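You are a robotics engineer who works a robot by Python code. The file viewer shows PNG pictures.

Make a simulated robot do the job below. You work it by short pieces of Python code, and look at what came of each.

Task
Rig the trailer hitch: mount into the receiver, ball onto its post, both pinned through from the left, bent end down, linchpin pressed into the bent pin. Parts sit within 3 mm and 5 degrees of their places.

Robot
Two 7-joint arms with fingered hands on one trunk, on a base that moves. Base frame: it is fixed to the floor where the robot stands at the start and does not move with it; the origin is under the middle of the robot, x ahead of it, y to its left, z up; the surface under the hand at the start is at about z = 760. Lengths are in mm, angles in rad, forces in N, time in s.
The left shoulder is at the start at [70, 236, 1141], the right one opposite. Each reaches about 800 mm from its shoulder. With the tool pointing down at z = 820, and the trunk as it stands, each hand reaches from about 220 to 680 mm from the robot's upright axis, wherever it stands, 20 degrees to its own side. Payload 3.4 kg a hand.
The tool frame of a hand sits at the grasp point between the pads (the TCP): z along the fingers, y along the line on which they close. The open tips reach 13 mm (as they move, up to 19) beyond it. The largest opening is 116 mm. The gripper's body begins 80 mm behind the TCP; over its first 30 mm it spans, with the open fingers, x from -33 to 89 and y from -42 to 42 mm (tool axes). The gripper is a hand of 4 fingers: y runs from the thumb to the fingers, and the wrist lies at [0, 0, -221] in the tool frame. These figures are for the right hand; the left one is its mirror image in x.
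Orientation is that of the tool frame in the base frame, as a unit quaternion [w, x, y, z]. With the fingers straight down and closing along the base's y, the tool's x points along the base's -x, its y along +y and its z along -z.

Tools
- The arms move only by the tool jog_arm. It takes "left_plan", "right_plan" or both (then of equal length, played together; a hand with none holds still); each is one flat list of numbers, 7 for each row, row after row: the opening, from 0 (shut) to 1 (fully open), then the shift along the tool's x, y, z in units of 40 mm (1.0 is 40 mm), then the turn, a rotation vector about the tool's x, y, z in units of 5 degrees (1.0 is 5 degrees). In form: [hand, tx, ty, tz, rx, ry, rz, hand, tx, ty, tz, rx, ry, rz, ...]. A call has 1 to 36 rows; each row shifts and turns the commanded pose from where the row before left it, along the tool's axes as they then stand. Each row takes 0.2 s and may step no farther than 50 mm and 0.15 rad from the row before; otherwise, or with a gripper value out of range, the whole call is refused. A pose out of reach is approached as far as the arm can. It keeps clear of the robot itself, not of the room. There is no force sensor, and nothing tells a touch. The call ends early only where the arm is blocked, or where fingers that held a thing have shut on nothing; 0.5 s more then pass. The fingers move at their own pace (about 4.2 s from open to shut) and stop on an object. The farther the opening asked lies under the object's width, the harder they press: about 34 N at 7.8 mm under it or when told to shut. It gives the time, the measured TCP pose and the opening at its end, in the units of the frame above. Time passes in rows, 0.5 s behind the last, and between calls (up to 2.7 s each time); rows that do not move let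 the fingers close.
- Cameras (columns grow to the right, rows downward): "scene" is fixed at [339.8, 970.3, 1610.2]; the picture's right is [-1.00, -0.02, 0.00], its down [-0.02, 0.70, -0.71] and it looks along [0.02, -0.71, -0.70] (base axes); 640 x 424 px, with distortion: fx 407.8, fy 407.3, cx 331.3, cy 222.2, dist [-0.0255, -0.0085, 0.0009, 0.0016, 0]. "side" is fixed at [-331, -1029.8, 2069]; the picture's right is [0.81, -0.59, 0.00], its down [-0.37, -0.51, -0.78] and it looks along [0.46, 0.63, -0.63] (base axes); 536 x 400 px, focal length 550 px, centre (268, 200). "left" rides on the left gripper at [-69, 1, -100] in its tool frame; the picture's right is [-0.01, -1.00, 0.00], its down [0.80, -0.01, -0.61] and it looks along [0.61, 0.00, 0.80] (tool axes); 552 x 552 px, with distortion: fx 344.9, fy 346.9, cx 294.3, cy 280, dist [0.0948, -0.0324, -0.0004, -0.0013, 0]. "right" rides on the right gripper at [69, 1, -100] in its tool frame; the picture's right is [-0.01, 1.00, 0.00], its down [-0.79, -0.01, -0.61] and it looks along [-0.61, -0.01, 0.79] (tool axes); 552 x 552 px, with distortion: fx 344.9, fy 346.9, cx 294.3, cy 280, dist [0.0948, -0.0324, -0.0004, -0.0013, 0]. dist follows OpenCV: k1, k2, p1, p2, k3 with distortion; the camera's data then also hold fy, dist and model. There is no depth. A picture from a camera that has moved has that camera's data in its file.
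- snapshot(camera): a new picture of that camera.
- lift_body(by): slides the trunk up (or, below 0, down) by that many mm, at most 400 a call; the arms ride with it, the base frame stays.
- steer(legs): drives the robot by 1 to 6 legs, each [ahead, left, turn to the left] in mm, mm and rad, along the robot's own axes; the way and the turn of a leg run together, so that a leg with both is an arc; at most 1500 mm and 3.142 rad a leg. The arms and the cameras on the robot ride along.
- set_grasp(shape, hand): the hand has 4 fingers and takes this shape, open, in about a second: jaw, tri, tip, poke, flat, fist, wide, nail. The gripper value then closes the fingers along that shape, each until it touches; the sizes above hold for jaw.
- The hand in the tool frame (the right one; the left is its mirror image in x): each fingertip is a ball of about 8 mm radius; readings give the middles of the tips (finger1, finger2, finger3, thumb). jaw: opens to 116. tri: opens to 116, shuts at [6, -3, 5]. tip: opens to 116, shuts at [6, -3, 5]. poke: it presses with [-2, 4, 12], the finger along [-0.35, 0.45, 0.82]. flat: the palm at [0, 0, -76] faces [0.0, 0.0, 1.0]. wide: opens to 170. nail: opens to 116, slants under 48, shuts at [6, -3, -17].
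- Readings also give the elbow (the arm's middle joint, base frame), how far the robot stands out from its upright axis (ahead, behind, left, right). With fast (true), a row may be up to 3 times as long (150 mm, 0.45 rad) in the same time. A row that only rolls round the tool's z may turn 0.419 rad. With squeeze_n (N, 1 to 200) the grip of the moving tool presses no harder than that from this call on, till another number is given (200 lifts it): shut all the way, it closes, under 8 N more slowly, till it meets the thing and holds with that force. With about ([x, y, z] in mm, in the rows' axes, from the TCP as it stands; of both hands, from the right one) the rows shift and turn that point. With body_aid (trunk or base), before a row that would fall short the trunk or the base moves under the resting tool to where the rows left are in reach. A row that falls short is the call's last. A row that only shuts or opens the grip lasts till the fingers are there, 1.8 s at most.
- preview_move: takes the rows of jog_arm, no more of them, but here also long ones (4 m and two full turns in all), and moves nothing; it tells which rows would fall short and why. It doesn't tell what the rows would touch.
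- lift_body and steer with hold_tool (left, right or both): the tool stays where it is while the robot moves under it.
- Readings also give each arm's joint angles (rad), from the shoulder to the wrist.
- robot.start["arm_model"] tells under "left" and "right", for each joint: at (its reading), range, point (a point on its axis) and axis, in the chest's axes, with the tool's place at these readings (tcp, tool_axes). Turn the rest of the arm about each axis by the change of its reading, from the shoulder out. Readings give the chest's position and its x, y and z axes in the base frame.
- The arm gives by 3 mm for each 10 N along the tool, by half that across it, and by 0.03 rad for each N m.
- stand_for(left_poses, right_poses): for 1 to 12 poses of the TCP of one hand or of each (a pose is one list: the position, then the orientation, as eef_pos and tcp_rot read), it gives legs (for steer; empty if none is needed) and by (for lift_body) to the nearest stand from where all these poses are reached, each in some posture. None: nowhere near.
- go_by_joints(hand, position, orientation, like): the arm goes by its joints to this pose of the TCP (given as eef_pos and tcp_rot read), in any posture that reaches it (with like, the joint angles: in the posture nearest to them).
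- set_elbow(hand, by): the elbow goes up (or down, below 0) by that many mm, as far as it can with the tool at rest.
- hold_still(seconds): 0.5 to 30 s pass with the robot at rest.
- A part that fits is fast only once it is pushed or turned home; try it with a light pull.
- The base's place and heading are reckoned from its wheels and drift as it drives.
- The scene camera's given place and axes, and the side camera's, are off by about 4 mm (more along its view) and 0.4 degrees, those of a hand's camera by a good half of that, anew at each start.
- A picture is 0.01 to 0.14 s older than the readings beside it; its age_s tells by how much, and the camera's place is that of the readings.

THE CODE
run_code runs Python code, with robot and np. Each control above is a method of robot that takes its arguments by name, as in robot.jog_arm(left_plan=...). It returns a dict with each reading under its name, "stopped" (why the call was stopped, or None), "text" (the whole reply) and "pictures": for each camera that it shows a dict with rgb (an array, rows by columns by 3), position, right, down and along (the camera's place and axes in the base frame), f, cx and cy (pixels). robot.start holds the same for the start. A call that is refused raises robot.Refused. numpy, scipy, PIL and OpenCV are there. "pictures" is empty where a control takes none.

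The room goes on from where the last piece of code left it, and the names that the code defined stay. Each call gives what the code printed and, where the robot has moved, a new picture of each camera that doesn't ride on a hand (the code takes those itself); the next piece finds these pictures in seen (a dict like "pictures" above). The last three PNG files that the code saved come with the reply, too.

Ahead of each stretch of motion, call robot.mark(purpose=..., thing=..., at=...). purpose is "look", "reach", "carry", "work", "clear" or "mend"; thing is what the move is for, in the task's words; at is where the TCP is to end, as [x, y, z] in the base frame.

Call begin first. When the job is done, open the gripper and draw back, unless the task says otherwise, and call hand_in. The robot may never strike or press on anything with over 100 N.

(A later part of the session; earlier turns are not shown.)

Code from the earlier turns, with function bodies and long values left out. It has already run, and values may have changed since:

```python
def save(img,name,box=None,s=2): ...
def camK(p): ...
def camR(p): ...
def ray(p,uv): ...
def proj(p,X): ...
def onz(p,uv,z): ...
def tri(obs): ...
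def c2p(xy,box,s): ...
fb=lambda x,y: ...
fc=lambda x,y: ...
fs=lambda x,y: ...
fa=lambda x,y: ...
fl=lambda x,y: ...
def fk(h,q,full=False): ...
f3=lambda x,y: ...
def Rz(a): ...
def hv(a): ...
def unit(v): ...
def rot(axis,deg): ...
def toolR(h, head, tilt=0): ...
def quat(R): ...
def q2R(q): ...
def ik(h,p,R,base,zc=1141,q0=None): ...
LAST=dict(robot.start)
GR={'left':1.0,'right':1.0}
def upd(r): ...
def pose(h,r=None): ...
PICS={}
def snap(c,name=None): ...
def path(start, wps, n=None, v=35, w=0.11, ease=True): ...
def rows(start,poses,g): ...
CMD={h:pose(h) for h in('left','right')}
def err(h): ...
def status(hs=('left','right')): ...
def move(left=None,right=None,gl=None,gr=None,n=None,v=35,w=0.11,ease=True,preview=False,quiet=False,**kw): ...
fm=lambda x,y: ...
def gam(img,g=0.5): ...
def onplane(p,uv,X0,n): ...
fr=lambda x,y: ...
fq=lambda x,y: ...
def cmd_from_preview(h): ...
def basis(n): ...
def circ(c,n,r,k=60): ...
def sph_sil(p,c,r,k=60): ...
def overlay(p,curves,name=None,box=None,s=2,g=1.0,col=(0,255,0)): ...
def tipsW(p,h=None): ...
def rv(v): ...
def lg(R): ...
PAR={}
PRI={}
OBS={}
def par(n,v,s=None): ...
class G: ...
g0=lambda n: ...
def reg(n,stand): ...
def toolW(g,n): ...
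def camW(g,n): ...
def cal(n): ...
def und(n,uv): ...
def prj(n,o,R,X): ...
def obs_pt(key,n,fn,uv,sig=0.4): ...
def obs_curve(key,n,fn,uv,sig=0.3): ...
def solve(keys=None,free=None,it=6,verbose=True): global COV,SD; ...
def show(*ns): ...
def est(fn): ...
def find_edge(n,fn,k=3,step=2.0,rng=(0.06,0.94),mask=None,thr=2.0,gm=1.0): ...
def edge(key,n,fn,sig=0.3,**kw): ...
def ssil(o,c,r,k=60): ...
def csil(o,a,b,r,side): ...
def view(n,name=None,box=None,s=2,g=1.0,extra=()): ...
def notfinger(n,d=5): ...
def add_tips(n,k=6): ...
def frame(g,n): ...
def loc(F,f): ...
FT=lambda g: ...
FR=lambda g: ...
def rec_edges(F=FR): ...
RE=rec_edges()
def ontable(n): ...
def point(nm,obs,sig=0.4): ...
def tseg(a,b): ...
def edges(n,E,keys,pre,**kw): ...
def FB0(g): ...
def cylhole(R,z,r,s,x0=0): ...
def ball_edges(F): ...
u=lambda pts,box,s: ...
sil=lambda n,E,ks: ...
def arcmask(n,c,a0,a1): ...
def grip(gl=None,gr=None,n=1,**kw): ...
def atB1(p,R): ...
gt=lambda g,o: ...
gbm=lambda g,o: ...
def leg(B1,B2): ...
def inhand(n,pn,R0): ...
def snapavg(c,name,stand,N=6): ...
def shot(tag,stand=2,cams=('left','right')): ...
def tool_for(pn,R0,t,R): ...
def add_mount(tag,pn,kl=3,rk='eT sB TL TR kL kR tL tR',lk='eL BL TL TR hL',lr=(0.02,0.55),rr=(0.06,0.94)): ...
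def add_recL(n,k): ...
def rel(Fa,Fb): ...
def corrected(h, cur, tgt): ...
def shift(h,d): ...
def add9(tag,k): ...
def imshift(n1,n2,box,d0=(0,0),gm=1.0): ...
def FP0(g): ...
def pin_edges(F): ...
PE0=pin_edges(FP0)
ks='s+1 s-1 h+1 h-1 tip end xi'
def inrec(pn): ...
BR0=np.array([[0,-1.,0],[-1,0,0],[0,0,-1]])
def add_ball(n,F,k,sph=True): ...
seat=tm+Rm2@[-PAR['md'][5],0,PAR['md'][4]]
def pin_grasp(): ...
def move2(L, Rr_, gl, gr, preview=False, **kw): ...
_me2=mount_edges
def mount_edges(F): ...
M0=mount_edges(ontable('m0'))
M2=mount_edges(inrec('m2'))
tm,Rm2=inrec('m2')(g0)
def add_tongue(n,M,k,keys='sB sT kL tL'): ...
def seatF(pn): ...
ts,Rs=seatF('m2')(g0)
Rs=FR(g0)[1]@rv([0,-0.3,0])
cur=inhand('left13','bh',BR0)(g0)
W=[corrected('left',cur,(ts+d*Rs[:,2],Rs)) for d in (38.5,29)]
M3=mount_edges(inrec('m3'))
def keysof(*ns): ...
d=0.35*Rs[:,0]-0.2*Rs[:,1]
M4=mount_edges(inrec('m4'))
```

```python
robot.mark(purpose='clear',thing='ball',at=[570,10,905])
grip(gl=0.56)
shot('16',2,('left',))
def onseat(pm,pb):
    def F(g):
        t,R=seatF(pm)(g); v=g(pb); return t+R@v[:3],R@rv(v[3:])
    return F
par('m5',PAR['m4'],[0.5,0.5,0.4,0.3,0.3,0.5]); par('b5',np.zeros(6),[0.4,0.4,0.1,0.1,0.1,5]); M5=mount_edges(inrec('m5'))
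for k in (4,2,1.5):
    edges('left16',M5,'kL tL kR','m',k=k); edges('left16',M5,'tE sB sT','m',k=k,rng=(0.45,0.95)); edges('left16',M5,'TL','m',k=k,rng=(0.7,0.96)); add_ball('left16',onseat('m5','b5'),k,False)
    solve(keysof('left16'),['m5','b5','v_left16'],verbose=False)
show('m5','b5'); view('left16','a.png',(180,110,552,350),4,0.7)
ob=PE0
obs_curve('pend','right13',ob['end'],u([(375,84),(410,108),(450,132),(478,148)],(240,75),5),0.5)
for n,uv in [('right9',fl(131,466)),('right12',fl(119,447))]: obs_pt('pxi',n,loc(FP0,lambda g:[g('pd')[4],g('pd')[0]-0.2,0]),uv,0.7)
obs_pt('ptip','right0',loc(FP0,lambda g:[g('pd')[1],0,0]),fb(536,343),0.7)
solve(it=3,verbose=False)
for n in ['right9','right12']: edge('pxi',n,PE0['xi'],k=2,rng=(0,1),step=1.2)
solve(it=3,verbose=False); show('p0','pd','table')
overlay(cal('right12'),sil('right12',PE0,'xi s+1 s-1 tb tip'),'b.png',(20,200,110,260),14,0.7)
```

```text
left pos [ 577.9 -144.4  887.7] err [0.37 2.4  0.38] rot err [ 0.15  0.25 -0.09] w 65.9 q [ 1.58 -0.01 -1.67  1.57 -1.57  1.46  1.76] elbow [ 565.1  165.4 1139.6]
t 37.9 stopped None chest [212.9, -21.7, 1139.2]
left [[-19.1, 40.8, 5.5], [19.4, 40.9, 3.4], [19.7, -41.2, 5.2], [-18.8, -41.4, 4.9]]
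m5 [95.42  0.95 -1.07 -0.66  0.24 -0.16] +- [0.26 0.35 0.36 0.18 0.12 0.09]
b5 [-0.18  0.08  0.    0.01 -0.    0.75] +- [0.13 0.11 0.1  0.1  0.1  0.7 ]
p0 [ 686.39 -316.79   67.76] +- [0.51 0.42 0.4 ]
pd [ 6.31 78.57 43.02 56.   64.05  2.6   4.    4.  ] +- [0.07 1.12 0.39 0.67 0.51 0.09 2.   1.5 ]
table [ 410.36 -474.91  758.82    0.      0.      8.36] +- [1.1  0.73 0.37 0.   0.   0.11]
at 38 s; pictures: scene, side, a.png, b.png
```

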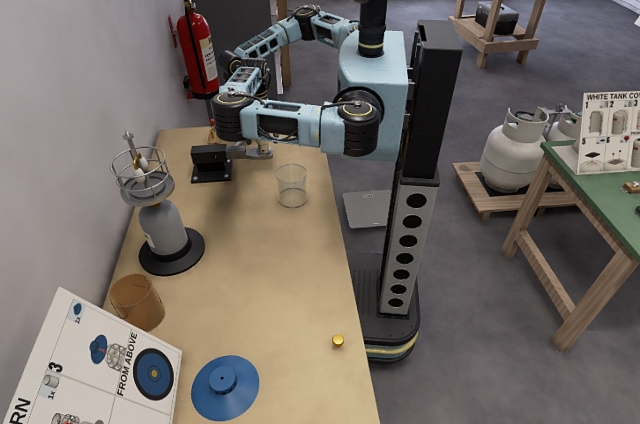

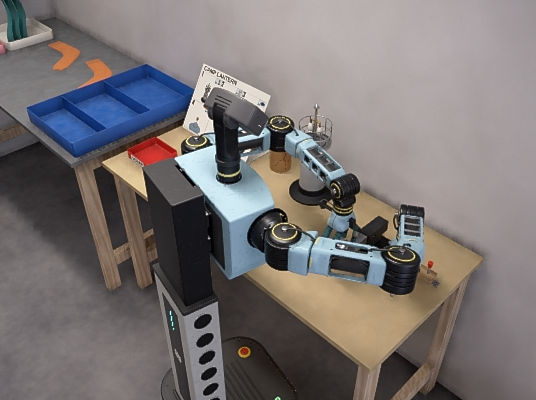

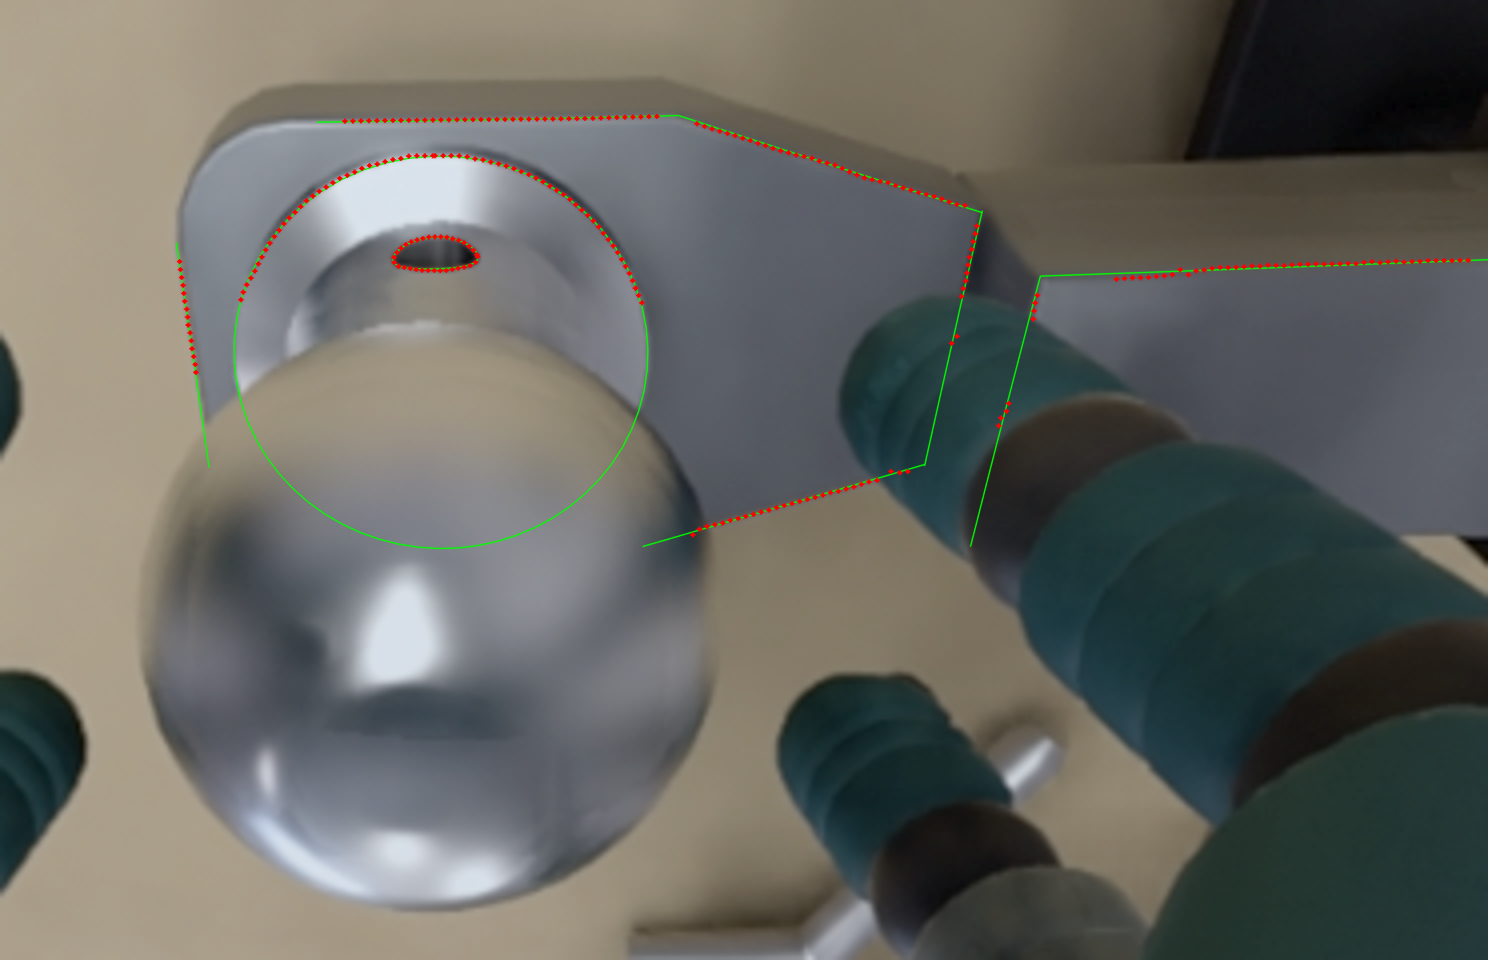

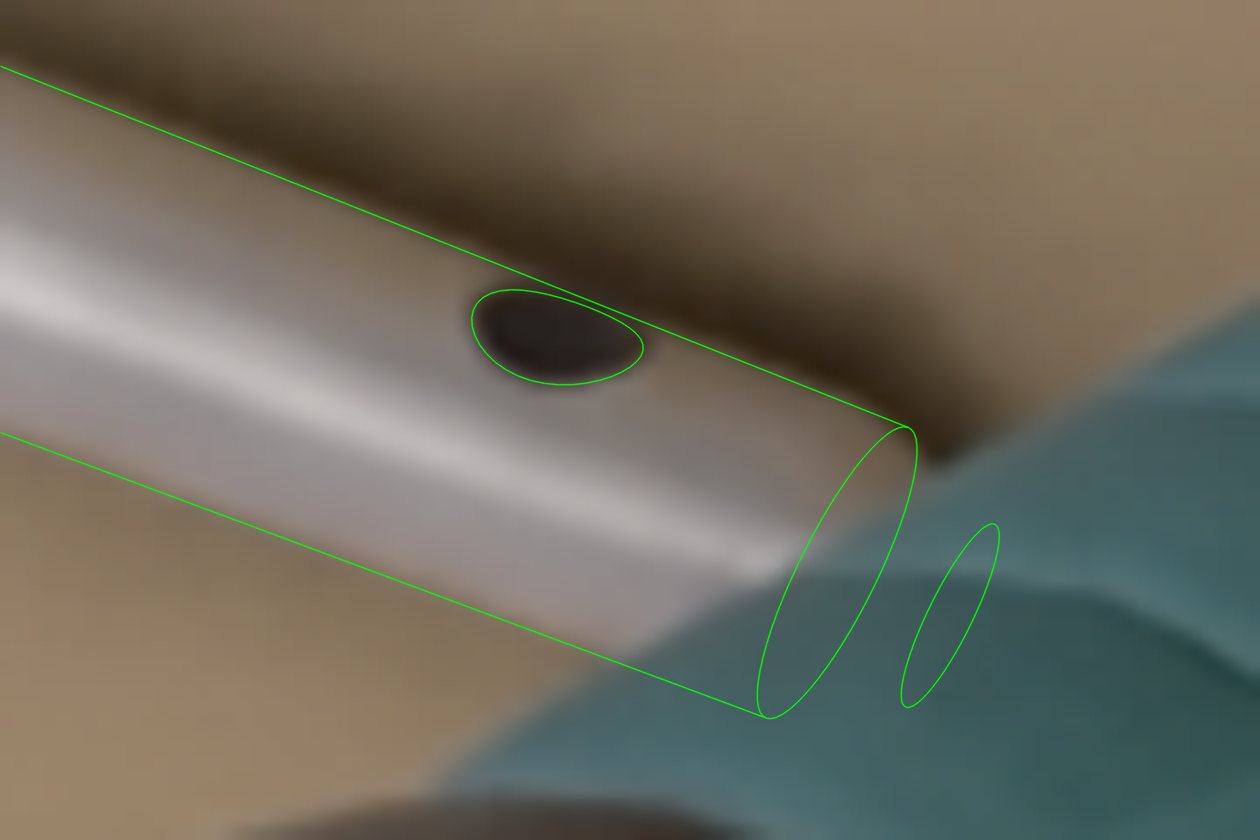

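```python
gp,Rg=pin_grasp(); zt=PAR['table'][2]
PR=path(CMD['right'],[(np.r_[gp[:2]+[-0.5,0.3],zt+14],Rg)],v=12)
PL=path(CMD['left'],[shift('left',48*hv(98.3)+[0,0,14]),(np.array([572,12,905.]),toolR('left',-36,15))],v=25)
move2(PL,PR,[0.56]*4+[0.35],0.3,preview=True)
robot.mark(purpose='reach',thing='bent pin',at=[float(gp[0]),float(gp[1]),float(zt+13)])
move2(PL,PR,[0.56]*4+[0.35],0.3)
shot('17')
overlay(cal('left17'),sil('left17',M5,'sB sT TL TR BL kL kR tL tR')+sil('left17',RE,'oT oL TL TR BL hL'),'a.png',g=0.7)
overlay(cal('right17'),sil('right17',PE0,ks),'b.png',g=0.8); print(LAST['right_fingertips'])
```

```text
12 every row is in reach
left fingertips at the last pose, as now bent (base frame): [[534.0, -11.0, 895.0], [564.0, -32.0, 906.0], [612.0, 34.0, 905.0], [583.0, 56.0, 895.0]]
right fingertips at the last pose, as now bent (base frame): [[649.0, -302.0, 769.0], [678.0, -278.0, 768.0], [710.0, -316.0, 769.0], [681.0, -340.0, 768.0]]
left pos [572.1  14.  904.7] err [ 0.1  2.  -0.3] rot err [ 0.19  0.07 -0.05] w 39.6 q [ 1.59  0.71 -1.67  2.33 -1.85  1.38  2.66] elbow [ 533.3  351.9 1141.5]
right pos [ 679.8 -308.1  774.1] err [0.38 0.63 1.28] rot err [-0.22 -0.08 -0.14] w 34.5 q [ 1.45  0.89 -1.85  1.62 -1.68  1.2   1.58] elbow [ 444.  -467.  1108.8]
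t 41.4 stopped None chest [211.3, -20.5, 1139.7]
[[19.1, 24.9, 4.1], [-19.2, 26.7, 4.3], [-19.5, -24.9, 4.4], [19.0, -25.6, 4.4]]
at 41 s; pictures: scene, side, a.png, b.png
```

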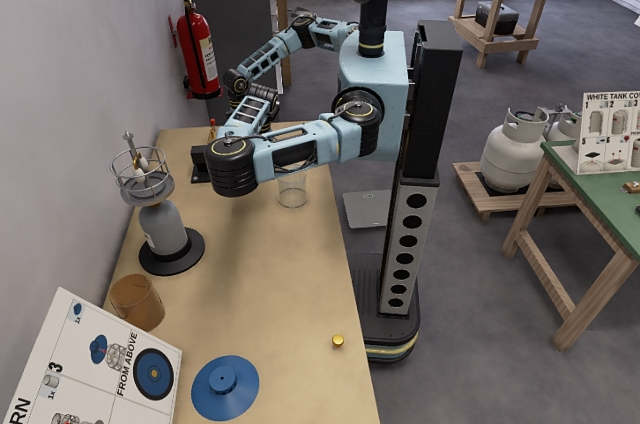

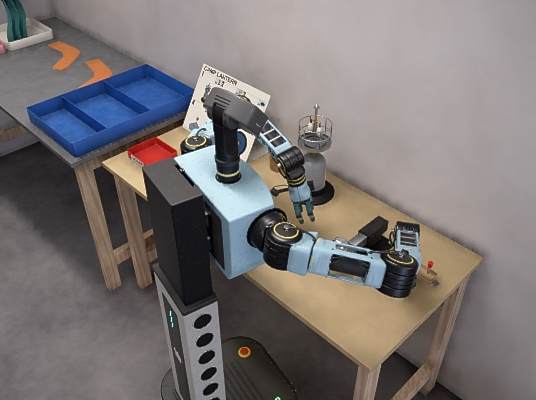

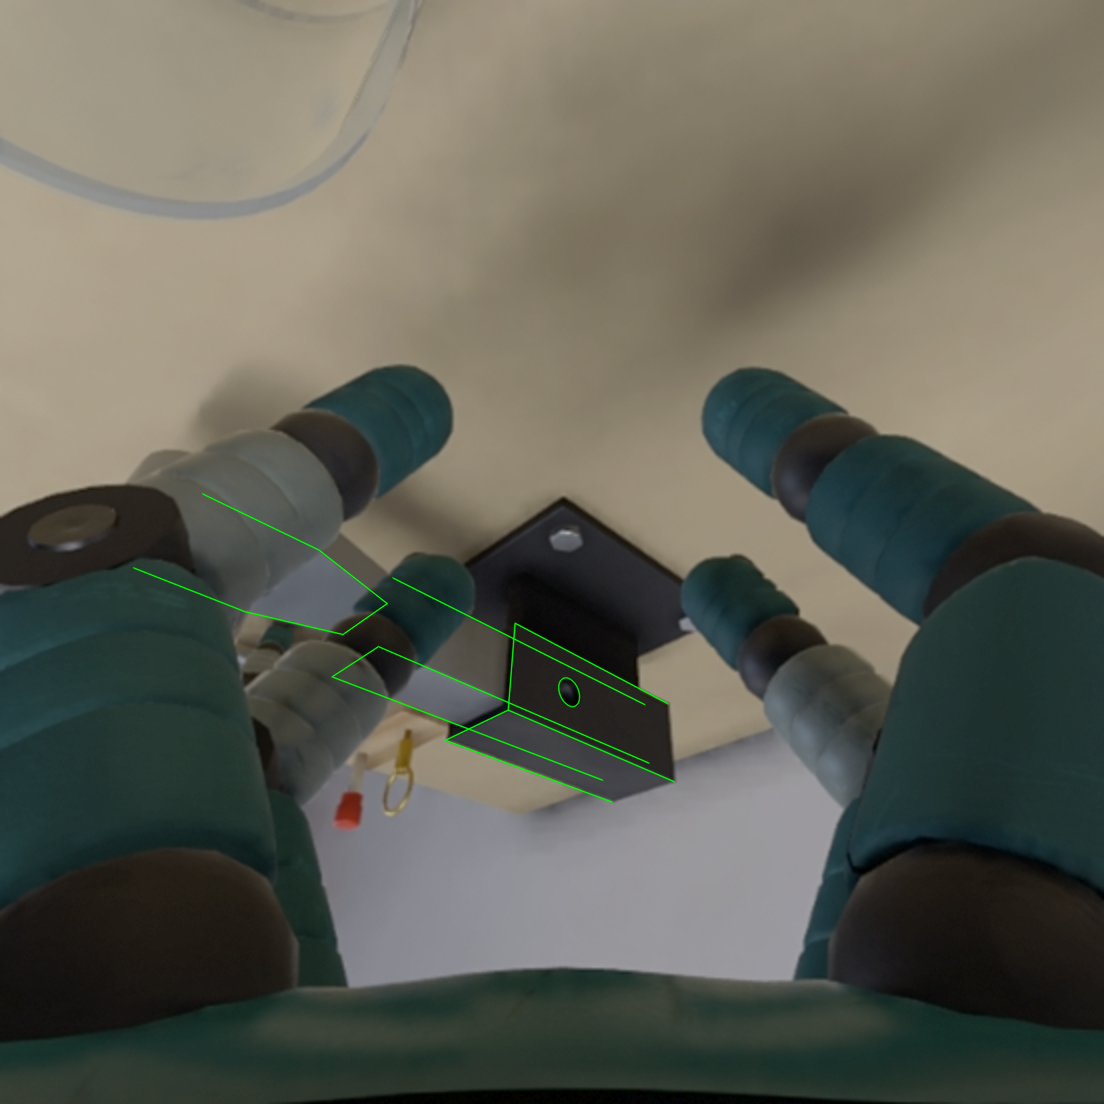

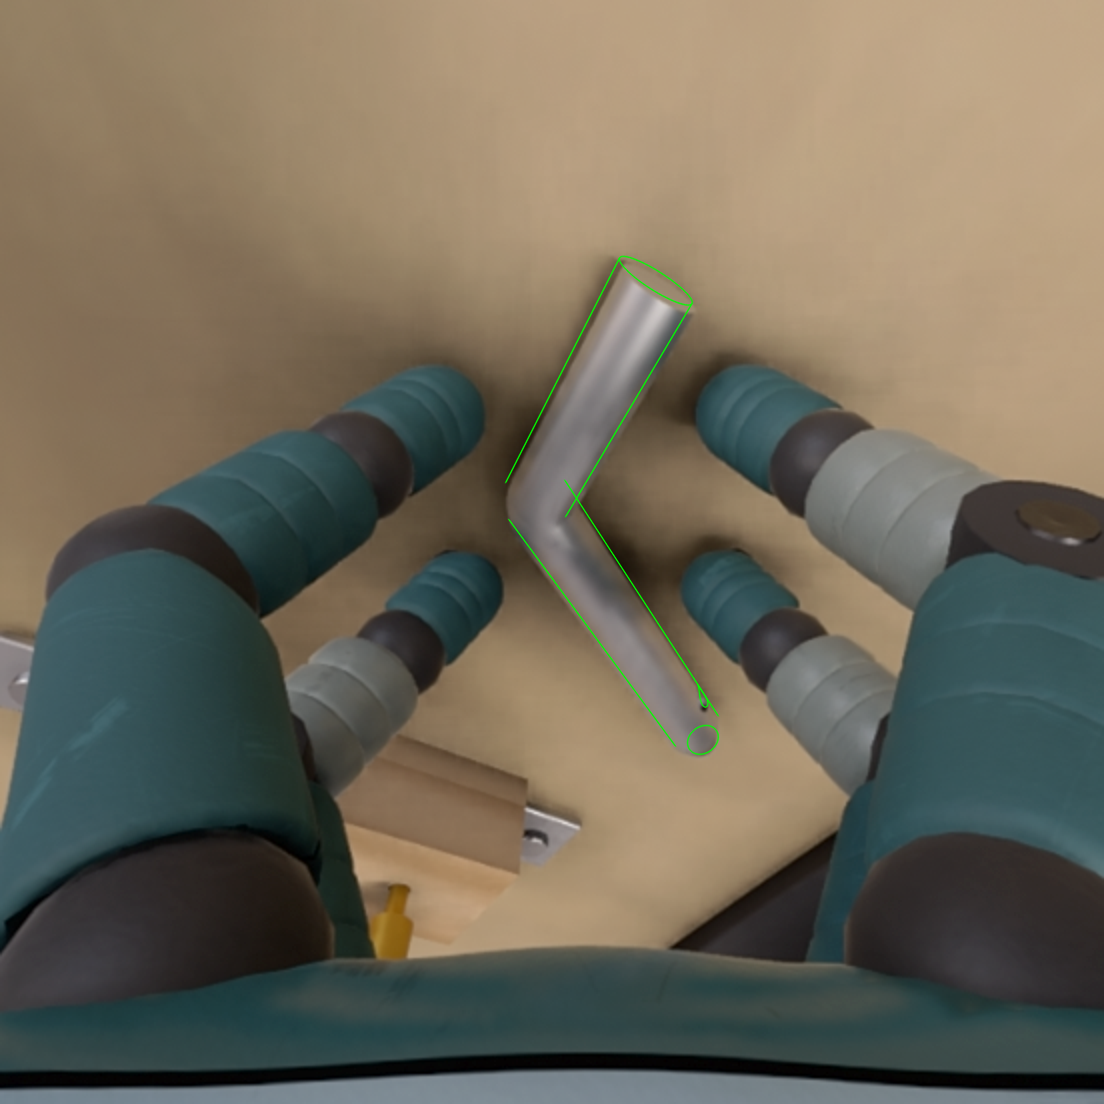

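```python
for b in [(200,180,250,225),(342,180,395,225),(205,272,256,310),(336,272,385,310)]: print(imshift('right13','right17',b))
print(PICS['right13']['rd']['right_fingertips'])
def tipedge(n,c):
    im=PICS[n]['rgb'].astype(float); q=(im[...,1]-im[...,0])/(im.sum(2)+1)
    col=q[c[1]:c[2],c[0]-3:c[0]+4].mean(1); lv=(col[:3].mean()+col[-3:].mean())/2; i=np.argmax(col>lv); return round(c[1]+i-(col[i]-lv)/(col[i]-col[i-1]),2)
for n in ['right13','right17']: print([tipedge(n,c) for c in [(216,175,192),(374,175,192),(236,268,286),(357,268,286)]])
for k in (3,2):
    edges('right17',PE0,'s+1 s-1 h+1 h-1','p',k=k,rng=(0.15,0.85),sig=0.5)
    edges('left17',RE,'oL oT TL TR BL fL fT hL','r',k=2,thr=1)
    solve(it=2,verbose=False)
show('p0','pd','table','rec'); t,R=toolW(g0,'right17'); print(t,R.T@(pin_grasp()[0]-t))
view('right17','a.png',(190,115,400,390),5,0.7)
```

```text
[ 7.37 -6.39  1.08]
[ 0.54 -0.07  1.04]
[0.21 0.05 1.1 ]
[2.   0.19 1.14]
[[19.1, 24.9, 4.1], [-19.3, 24.8, 5.0], [-19.5, -24.9, 4.4], [19.0, -25.6, 4.4]]
[np.float64(182.77), np.float64(182.84), np.float64(277.21), np.float64(275.72)]
[np.float64(182.46), np.float64(182.33), np.float64(276.54), np.float64(275.46)]
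p0 [ 686.92 -316.     67.82] +- [0.38 0.32 0.27]
pd [ 6.34 77.81 43.4  55.39 63.18  2.6   4.    4.  ] +- [0.05 1.09 0.31 0.5  0.43 0.09 2.   1.5 ]
table [ 410.34 -474.94  758.88    0.      0.      8.36] +- [1.09 0.71 0.37 0.   0.   0.11]
rec [ 697.14 -131.54  834.4     0.      0.      8.36] +- [0.19 0.16 0.34 0.   0.   0.07]
[ 679.6  -309.34  774.02] [-1.31  0.21  8.8 ]
at 41 s; pictures: a.png
```

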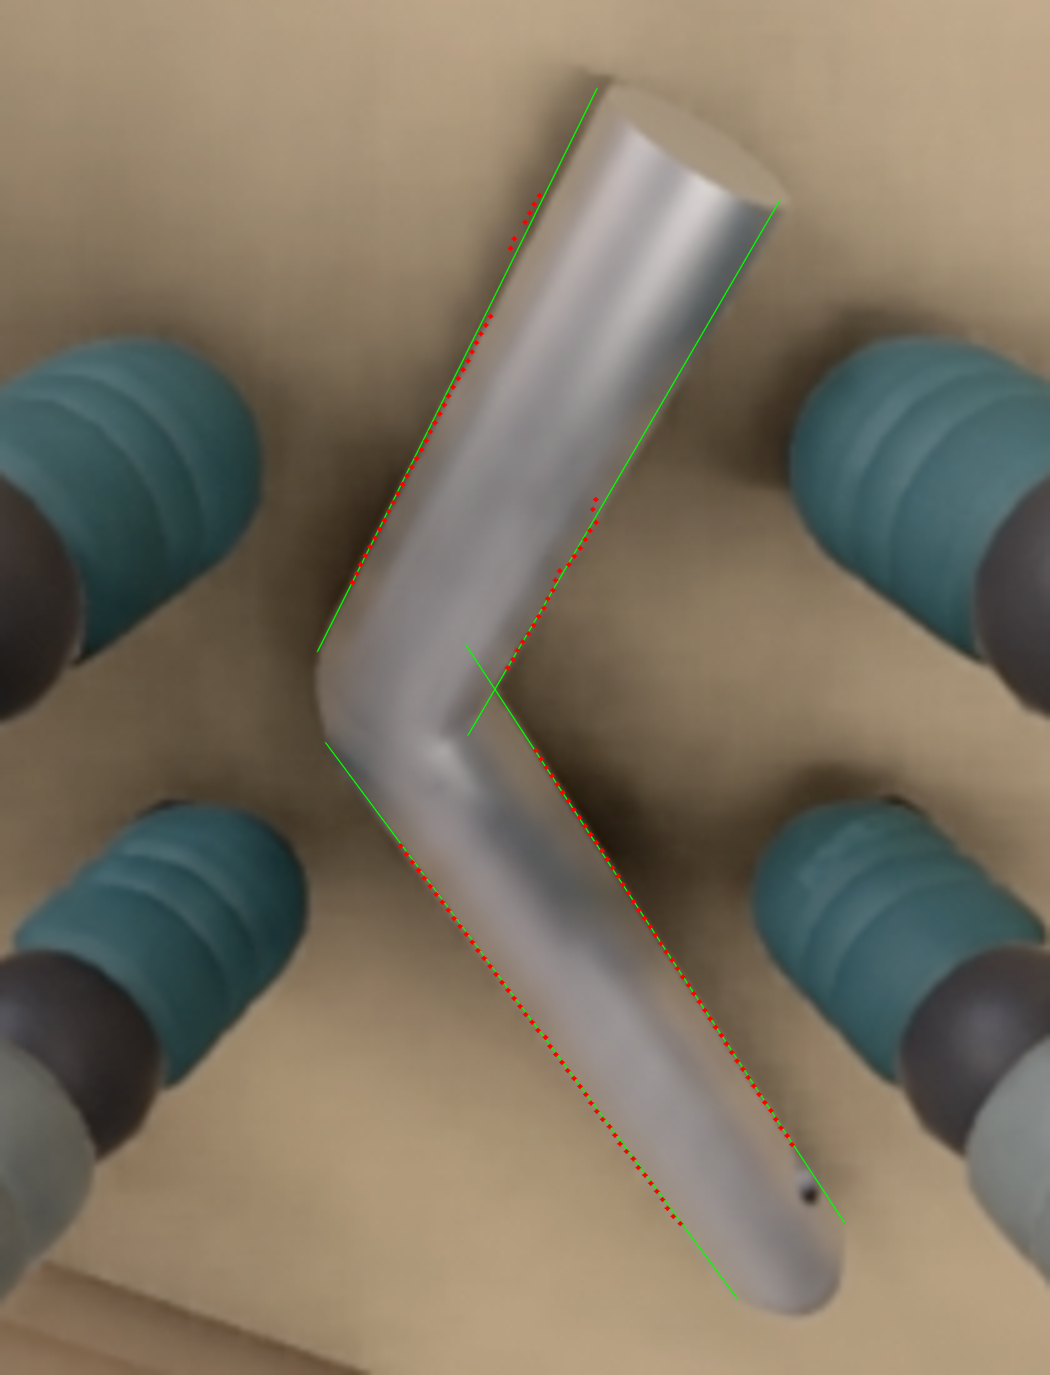

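```python
T=shift('right',1.1*hv(40)+[0,0,-3.2])
pl_=rows(CMD['right'],[T,T,T],[0.26,0.22,0])
r=upd(robot.jog_arm(right_plan=pl_)); CMD['right']=T; GR['right']=0; status(['right']); print(LAST['right_fingertips'])
shot('18',2,('right',))
overlay(cal('right18'),sil('right18',PE0,ks),'a.png',(170,115,420,400),4.5,0.7)
```

```text
right pos [ 681.1 -308.   772.8] err [0.83 0.02 3.18] rot err [-0.14 -0.29  0.01] w 23.0 q [ 1.44  0.88 -1.85  1.61 -1.68  1.19  1.57] elbow [ 443.2 -467.4 1108.1]
t 42.6 stopped None chest [211.0, -20.4, 1139.7]
[[18.6, 10.0, -0.3], [-18.7, 11.2, 1.1], [-18.7, -11.0, 1.4], [18.3, -12.7, 0.7]]
at 43 s; pictures: scene, side, a.png
```

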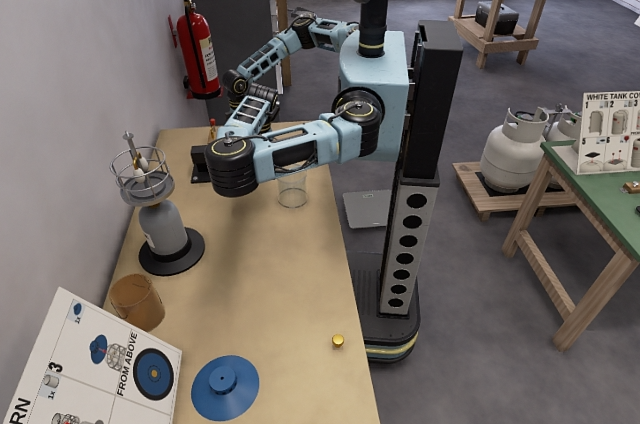

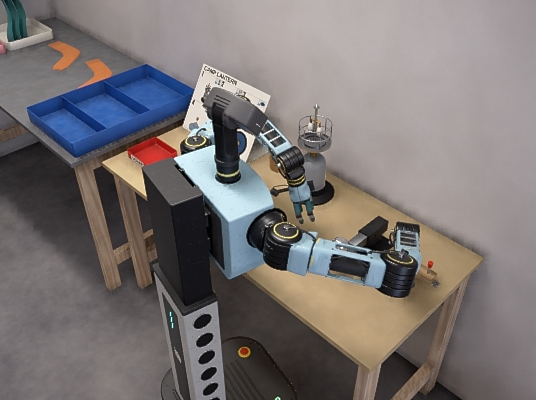

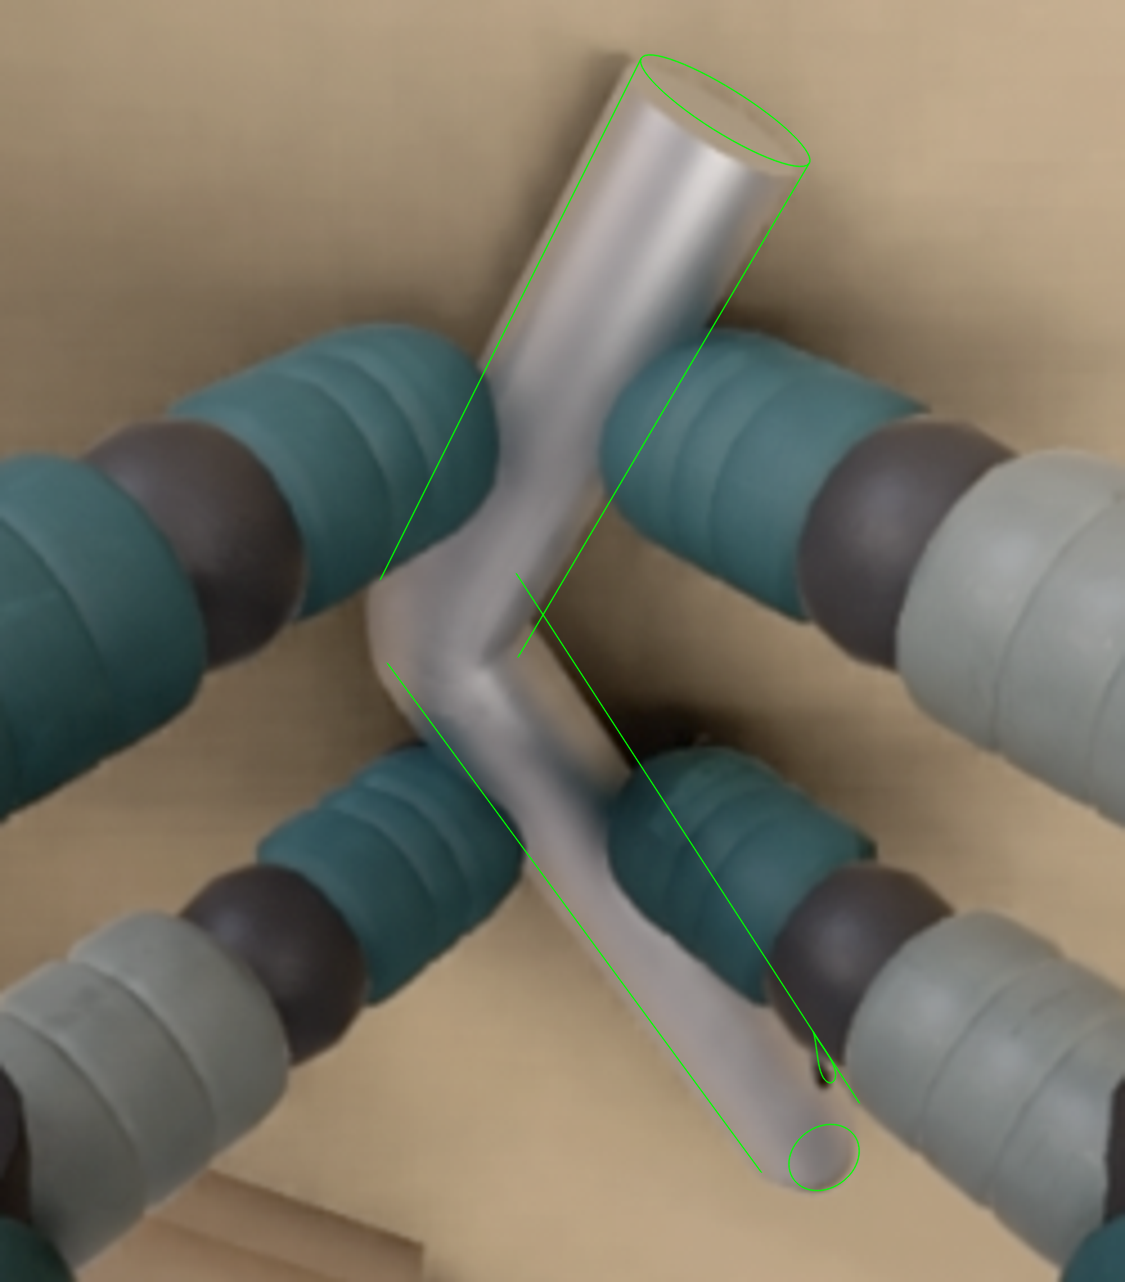

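```python
robot.mark(purpose='mend',thing='bent pin',at=[680,-308,772])
T=shift('right',[0,0,3.0])
r=upd(robot.jog_arm(right_plan=rows(CMD['right'],[CMD['right'],T,T],[0.26,0.26,0.17]))); CMD['right']=T; GR['right']=0.17; status(['right']); print(LAST['right_fingertips'])
shot('19',2,('right',))
overlay(cal('right19'),sil('right19',PE0,ks),'a.png',(170,115,420,400),4.5,0.7)
```

```text
right pos [ 680.8 -308.1  774.8] err [ 0.53 -0.08  2.18] rot err [-0.14 -0.29 -0.14] w 21.2 q [ 1.45  0.88 -1.85  1.62 -1.68  1.2   1.58] elbow [ 443.9 -466.4 1109.6]
t 44.5 stopped None chest [210.8, -20.3, 1139.7]
[[19.1, 8.6, 0.5], [-19.4, 9.0, 0.4], [-19.0, -9.2, 0.4], [18.3, -12.7, 0.7]]
at 44 s; pictures: scene, side, a.png
```

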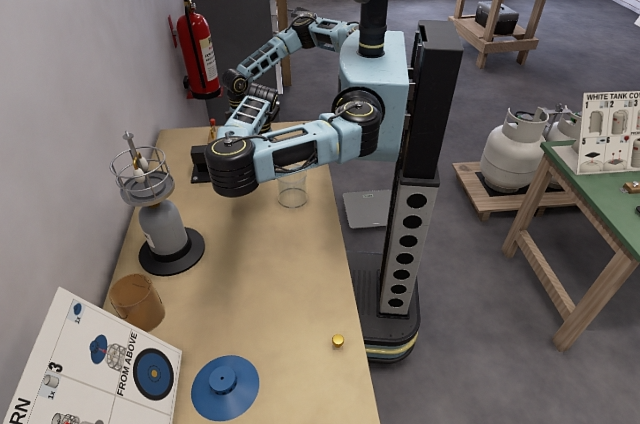

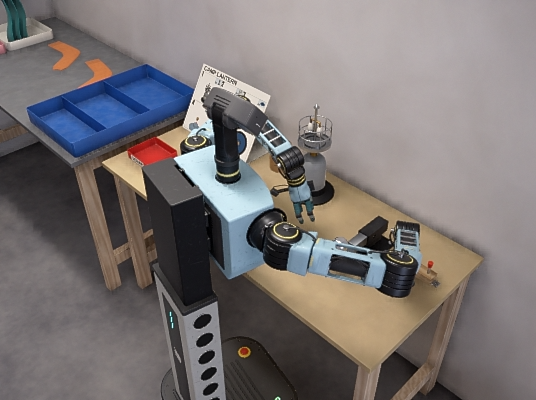

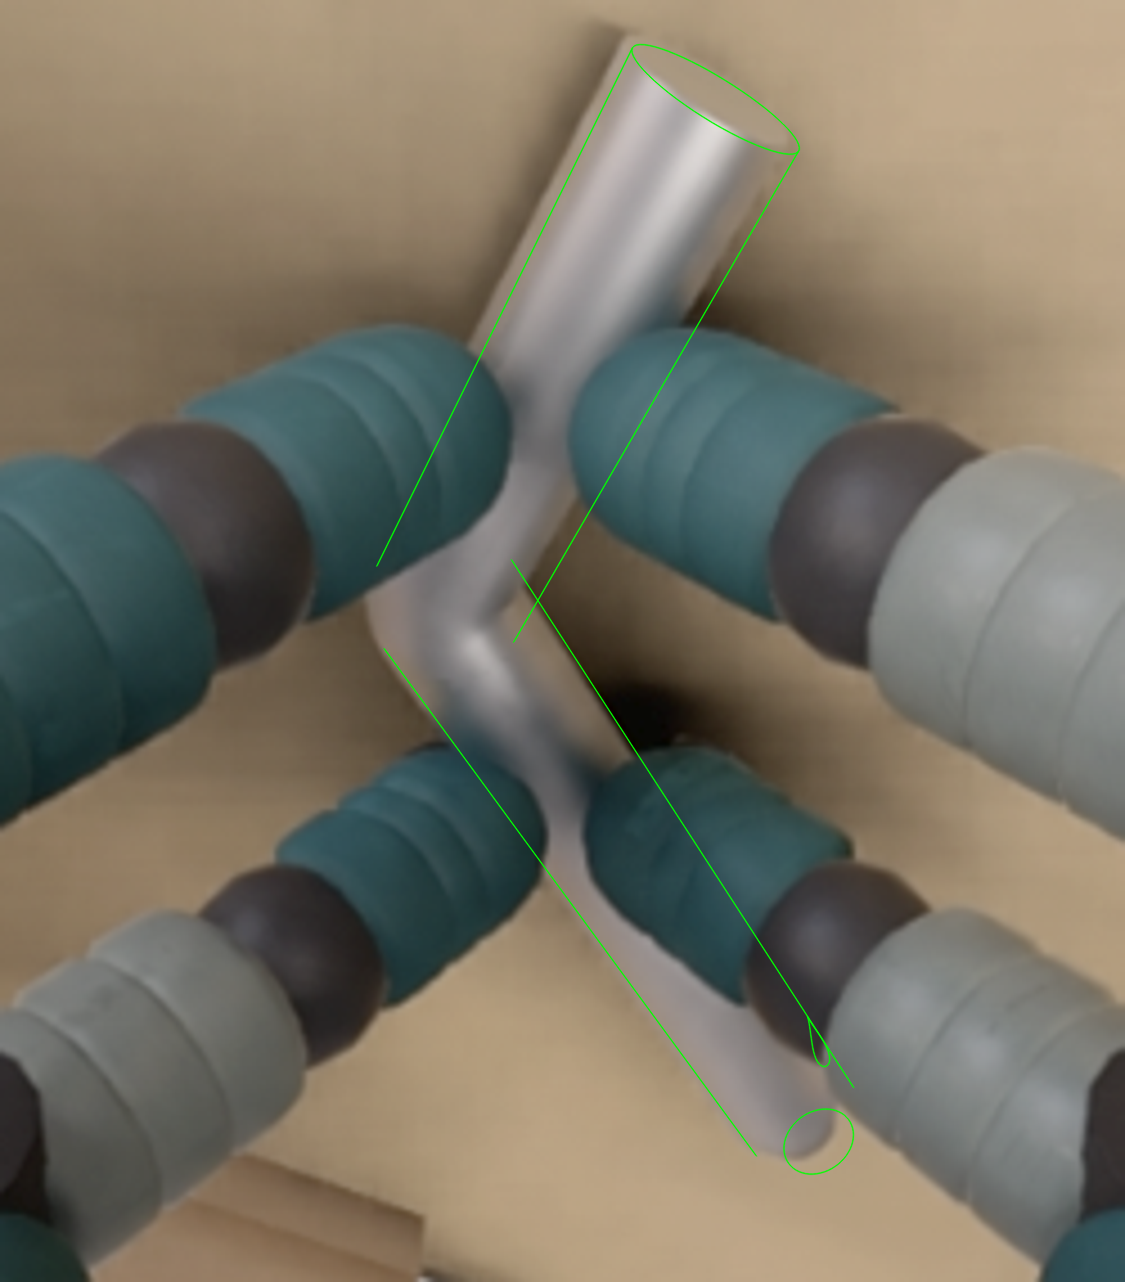

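```python
grip(gr=0.36)
shot('20',2,('right',))
overlay(cal('right20'),sil('right20',PE0,ks),'a.png',(170,115,420,400),4.5,0.7)
```

```text
right pos [ 682.1 -308.   772.8] err [1.83 0.02 0.18] rot err [-0.22 -0.08 -0.14] w 42.5 q [ 1.45  0.88 -1.85  1.61 -1.68  1.2   1.58] elbow [ 442.7 -465.8 1109.8]
t 46.0 stopped None chest [211.5, -20.7, 1139.7]
right [[18.9, 29.1, 4.7], [-18.6, 30.2, 5.8], [-19.5, -29.9, 4.7], [18.8, -29.8, 5.0]]
at 46 s; pictures: scene, side, a.png
```

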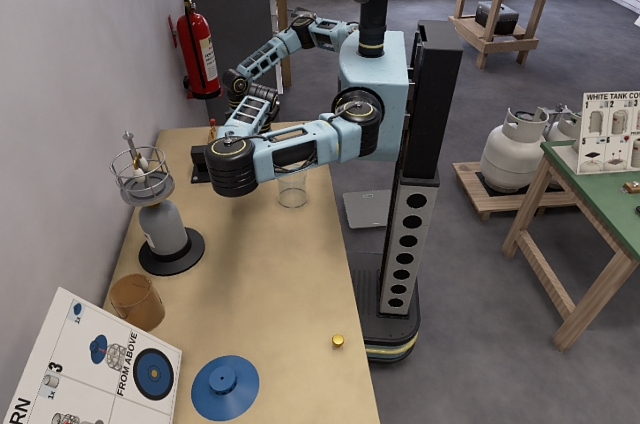

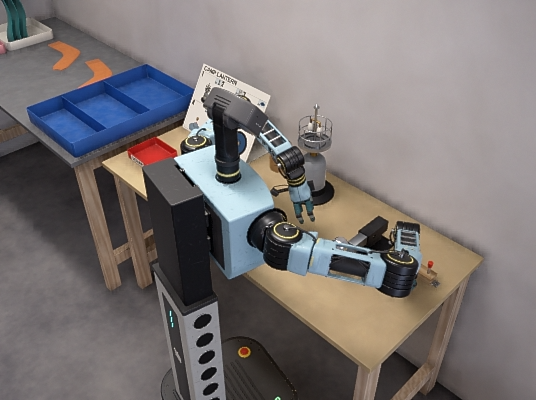

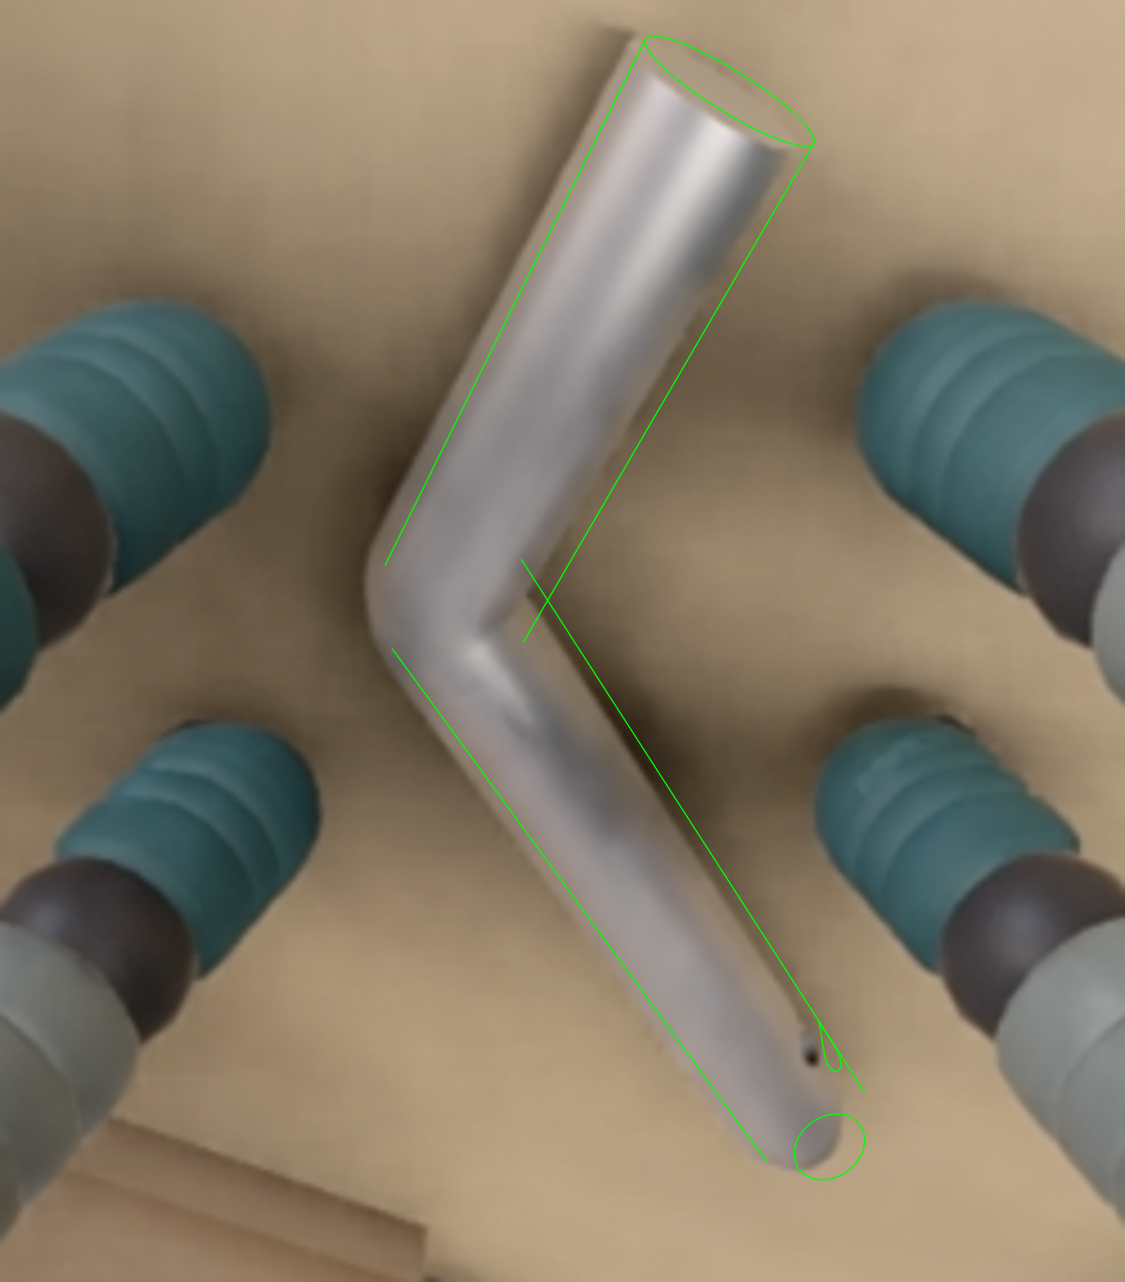

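```python
grip(gr=0.175)
shot('21',2,('right',))
overlay(cal('right21'),sil('right21',PE0,ks),'a.png',(170,115,420,400),4.5,0.7)
```

```text
right pos [ 679.5 -308.6  774.9] err [-0.77 -0.58  2.28] rot err [-0.07 -0.15 -0.14] w 20.2 q [ 1.45  0.88 -1.85  1.61 -1.67  1.2   1.57] elbow [ 440.7 -464.1 1106.8]
t 47.3 stopped None chest [210.9, -20.2, 1139.7]
right [[18.2, 8.3, 0.5], [-19.4, 10.2, 0.8], [-18.8, -9.1, 1.3], [20.2, -11.9, 1.1]]
at 47 s; pictures: scene, side, a.png
```

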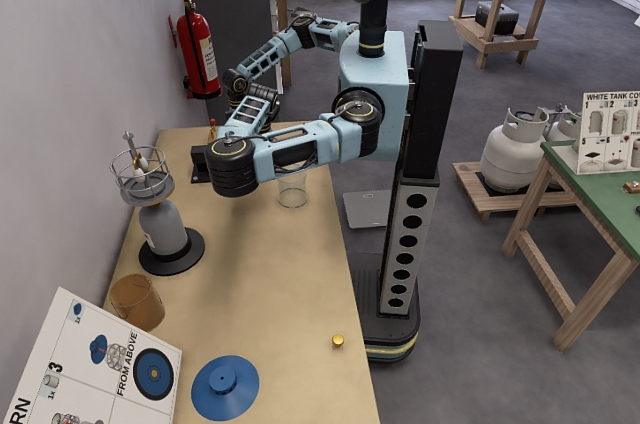

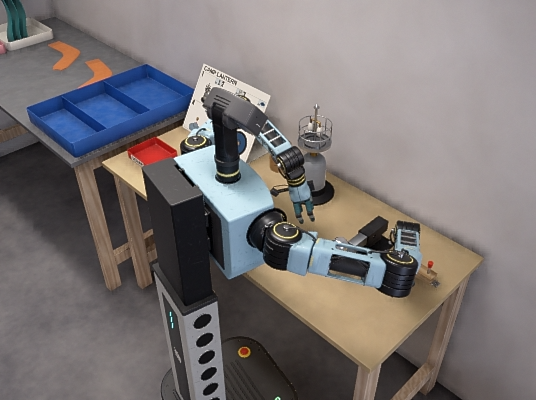

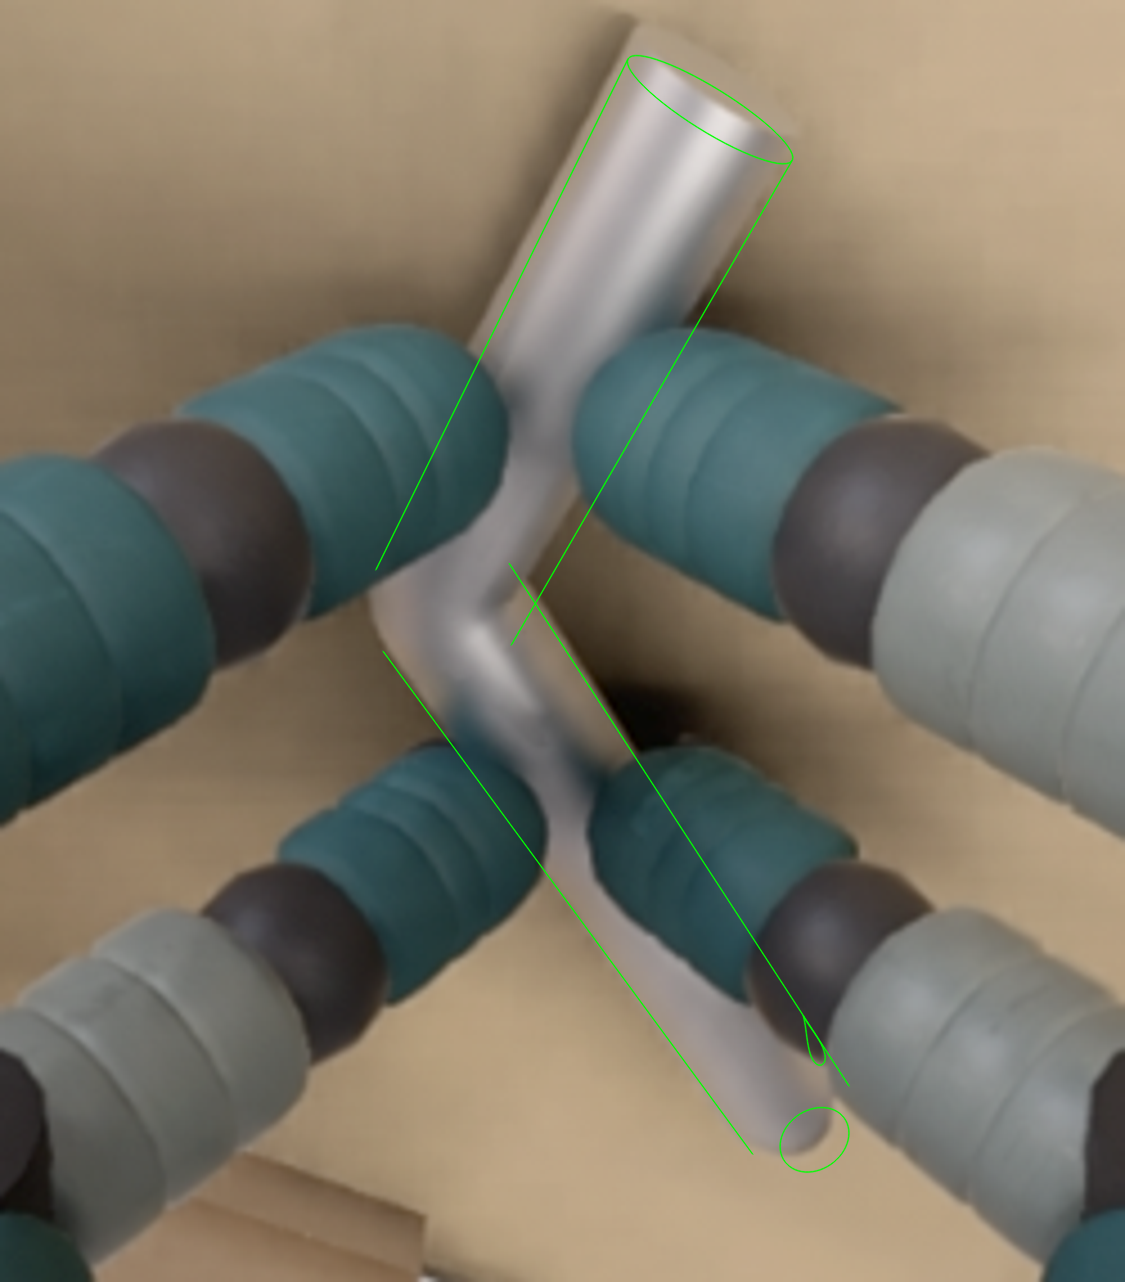

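```python
r=grip(gl=0.19,gr=0.28); print(r['text'])
shot('22')
overlay(cal('right22'),[],'a.png',(170,115,420,400),4,0.7); overlay(cal('left22'),[],'b.png',(170,115,420,400),4,0.7)
```

```text
left pos [572.5  12.6 905.9] err [0.5 0.6 0.9] rot err [ 0.19  0.07 -0.05] w 21.7 q [ 1.59  0.7  -1.67  2.33 -1.85  1.38  2.66] elbow [ 531.3  351.3 1139.8]
right pos [ 680.9 -308.2  773.9] err [ 0.63 -0.18  1.28] rot err [-0.22 -0.08 -0.14] w 33.1 q [ 1.45  0.88 -1.85  1.61 -1.68  1.2   1.58] elbow [ 442.7 -463.7 1107.2]
t 49.6 stopped None chest [211.4, -20.5, 1139.7]
left [[-18.9, 18.8, 3.8], [19.1, 18.5, 3.2], [18.7, -17.9, 3.8], [-18.6, -19.3, 5.2]]
right [[19.4, 25.0, 5.3], [-19.6, 23.9, 4.4], [-19.0, -23.5, 5.6], [17.8, -24.7, 4.9]]
time: 49.6
left_eef_pos: [572.5, 12.6, 905.9]
left_tcp_rot: [0.039, 0.943, -0.307, 0.123]
left_gripper_width: 21.7
left_shape: jaw
left_fingertips: [[-18.9, 18.8, 3.8], [19.1, 18.5, 3.2], [18.7, -17.9, 3.8], [-18.6, -19.3, 5.2]]
left_joint angles: [1.59, 0.703, -1.665, 2.328, -1.85, 1.379, 2.663]
left_elbow: [531.3, 351.3, 1139.8]
right_eef_pos: [680.9, -308.2, 773.9]
right_tcp_rot: [0.0, -0.339, 0.941, -0.002]
right_gripper_width: 33.1
right_shape: jaw
right_fingertips: [[19.4, 25.0, 5.3], [-19.6, 23.9, 4.4], [-19.0, -23.5, 5.6], [17.8, -24.7, 4.9]]
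right_joint angles: [1.449, 0.881, -1.848, 1.614, -1.677, 1.201, 1.578]
right_elbow: [442.7, -463.7, 1107.2]
left joints allow a turn about the tool's z of: [5.76, -0.349]
right joints allow a turn about the tool's z of: [1.396, -4.538]
trunk travel left (down, up): [-647.0, 293.0]
robot x, y, heading: [213.3, -18.7, -0.068]
stands out: [551.0, 263.0, 453.0, 501.0]
chest position: [211.4, -20.5, 1139.7]
chest axes: [[0.9977, -0.0671, -0.0022], [0.0671, 0.9977, 0.0003], [0.0022, -0.0004, 1.0]]
at 50 s; pictures: scene, side, a.png, b.png
```

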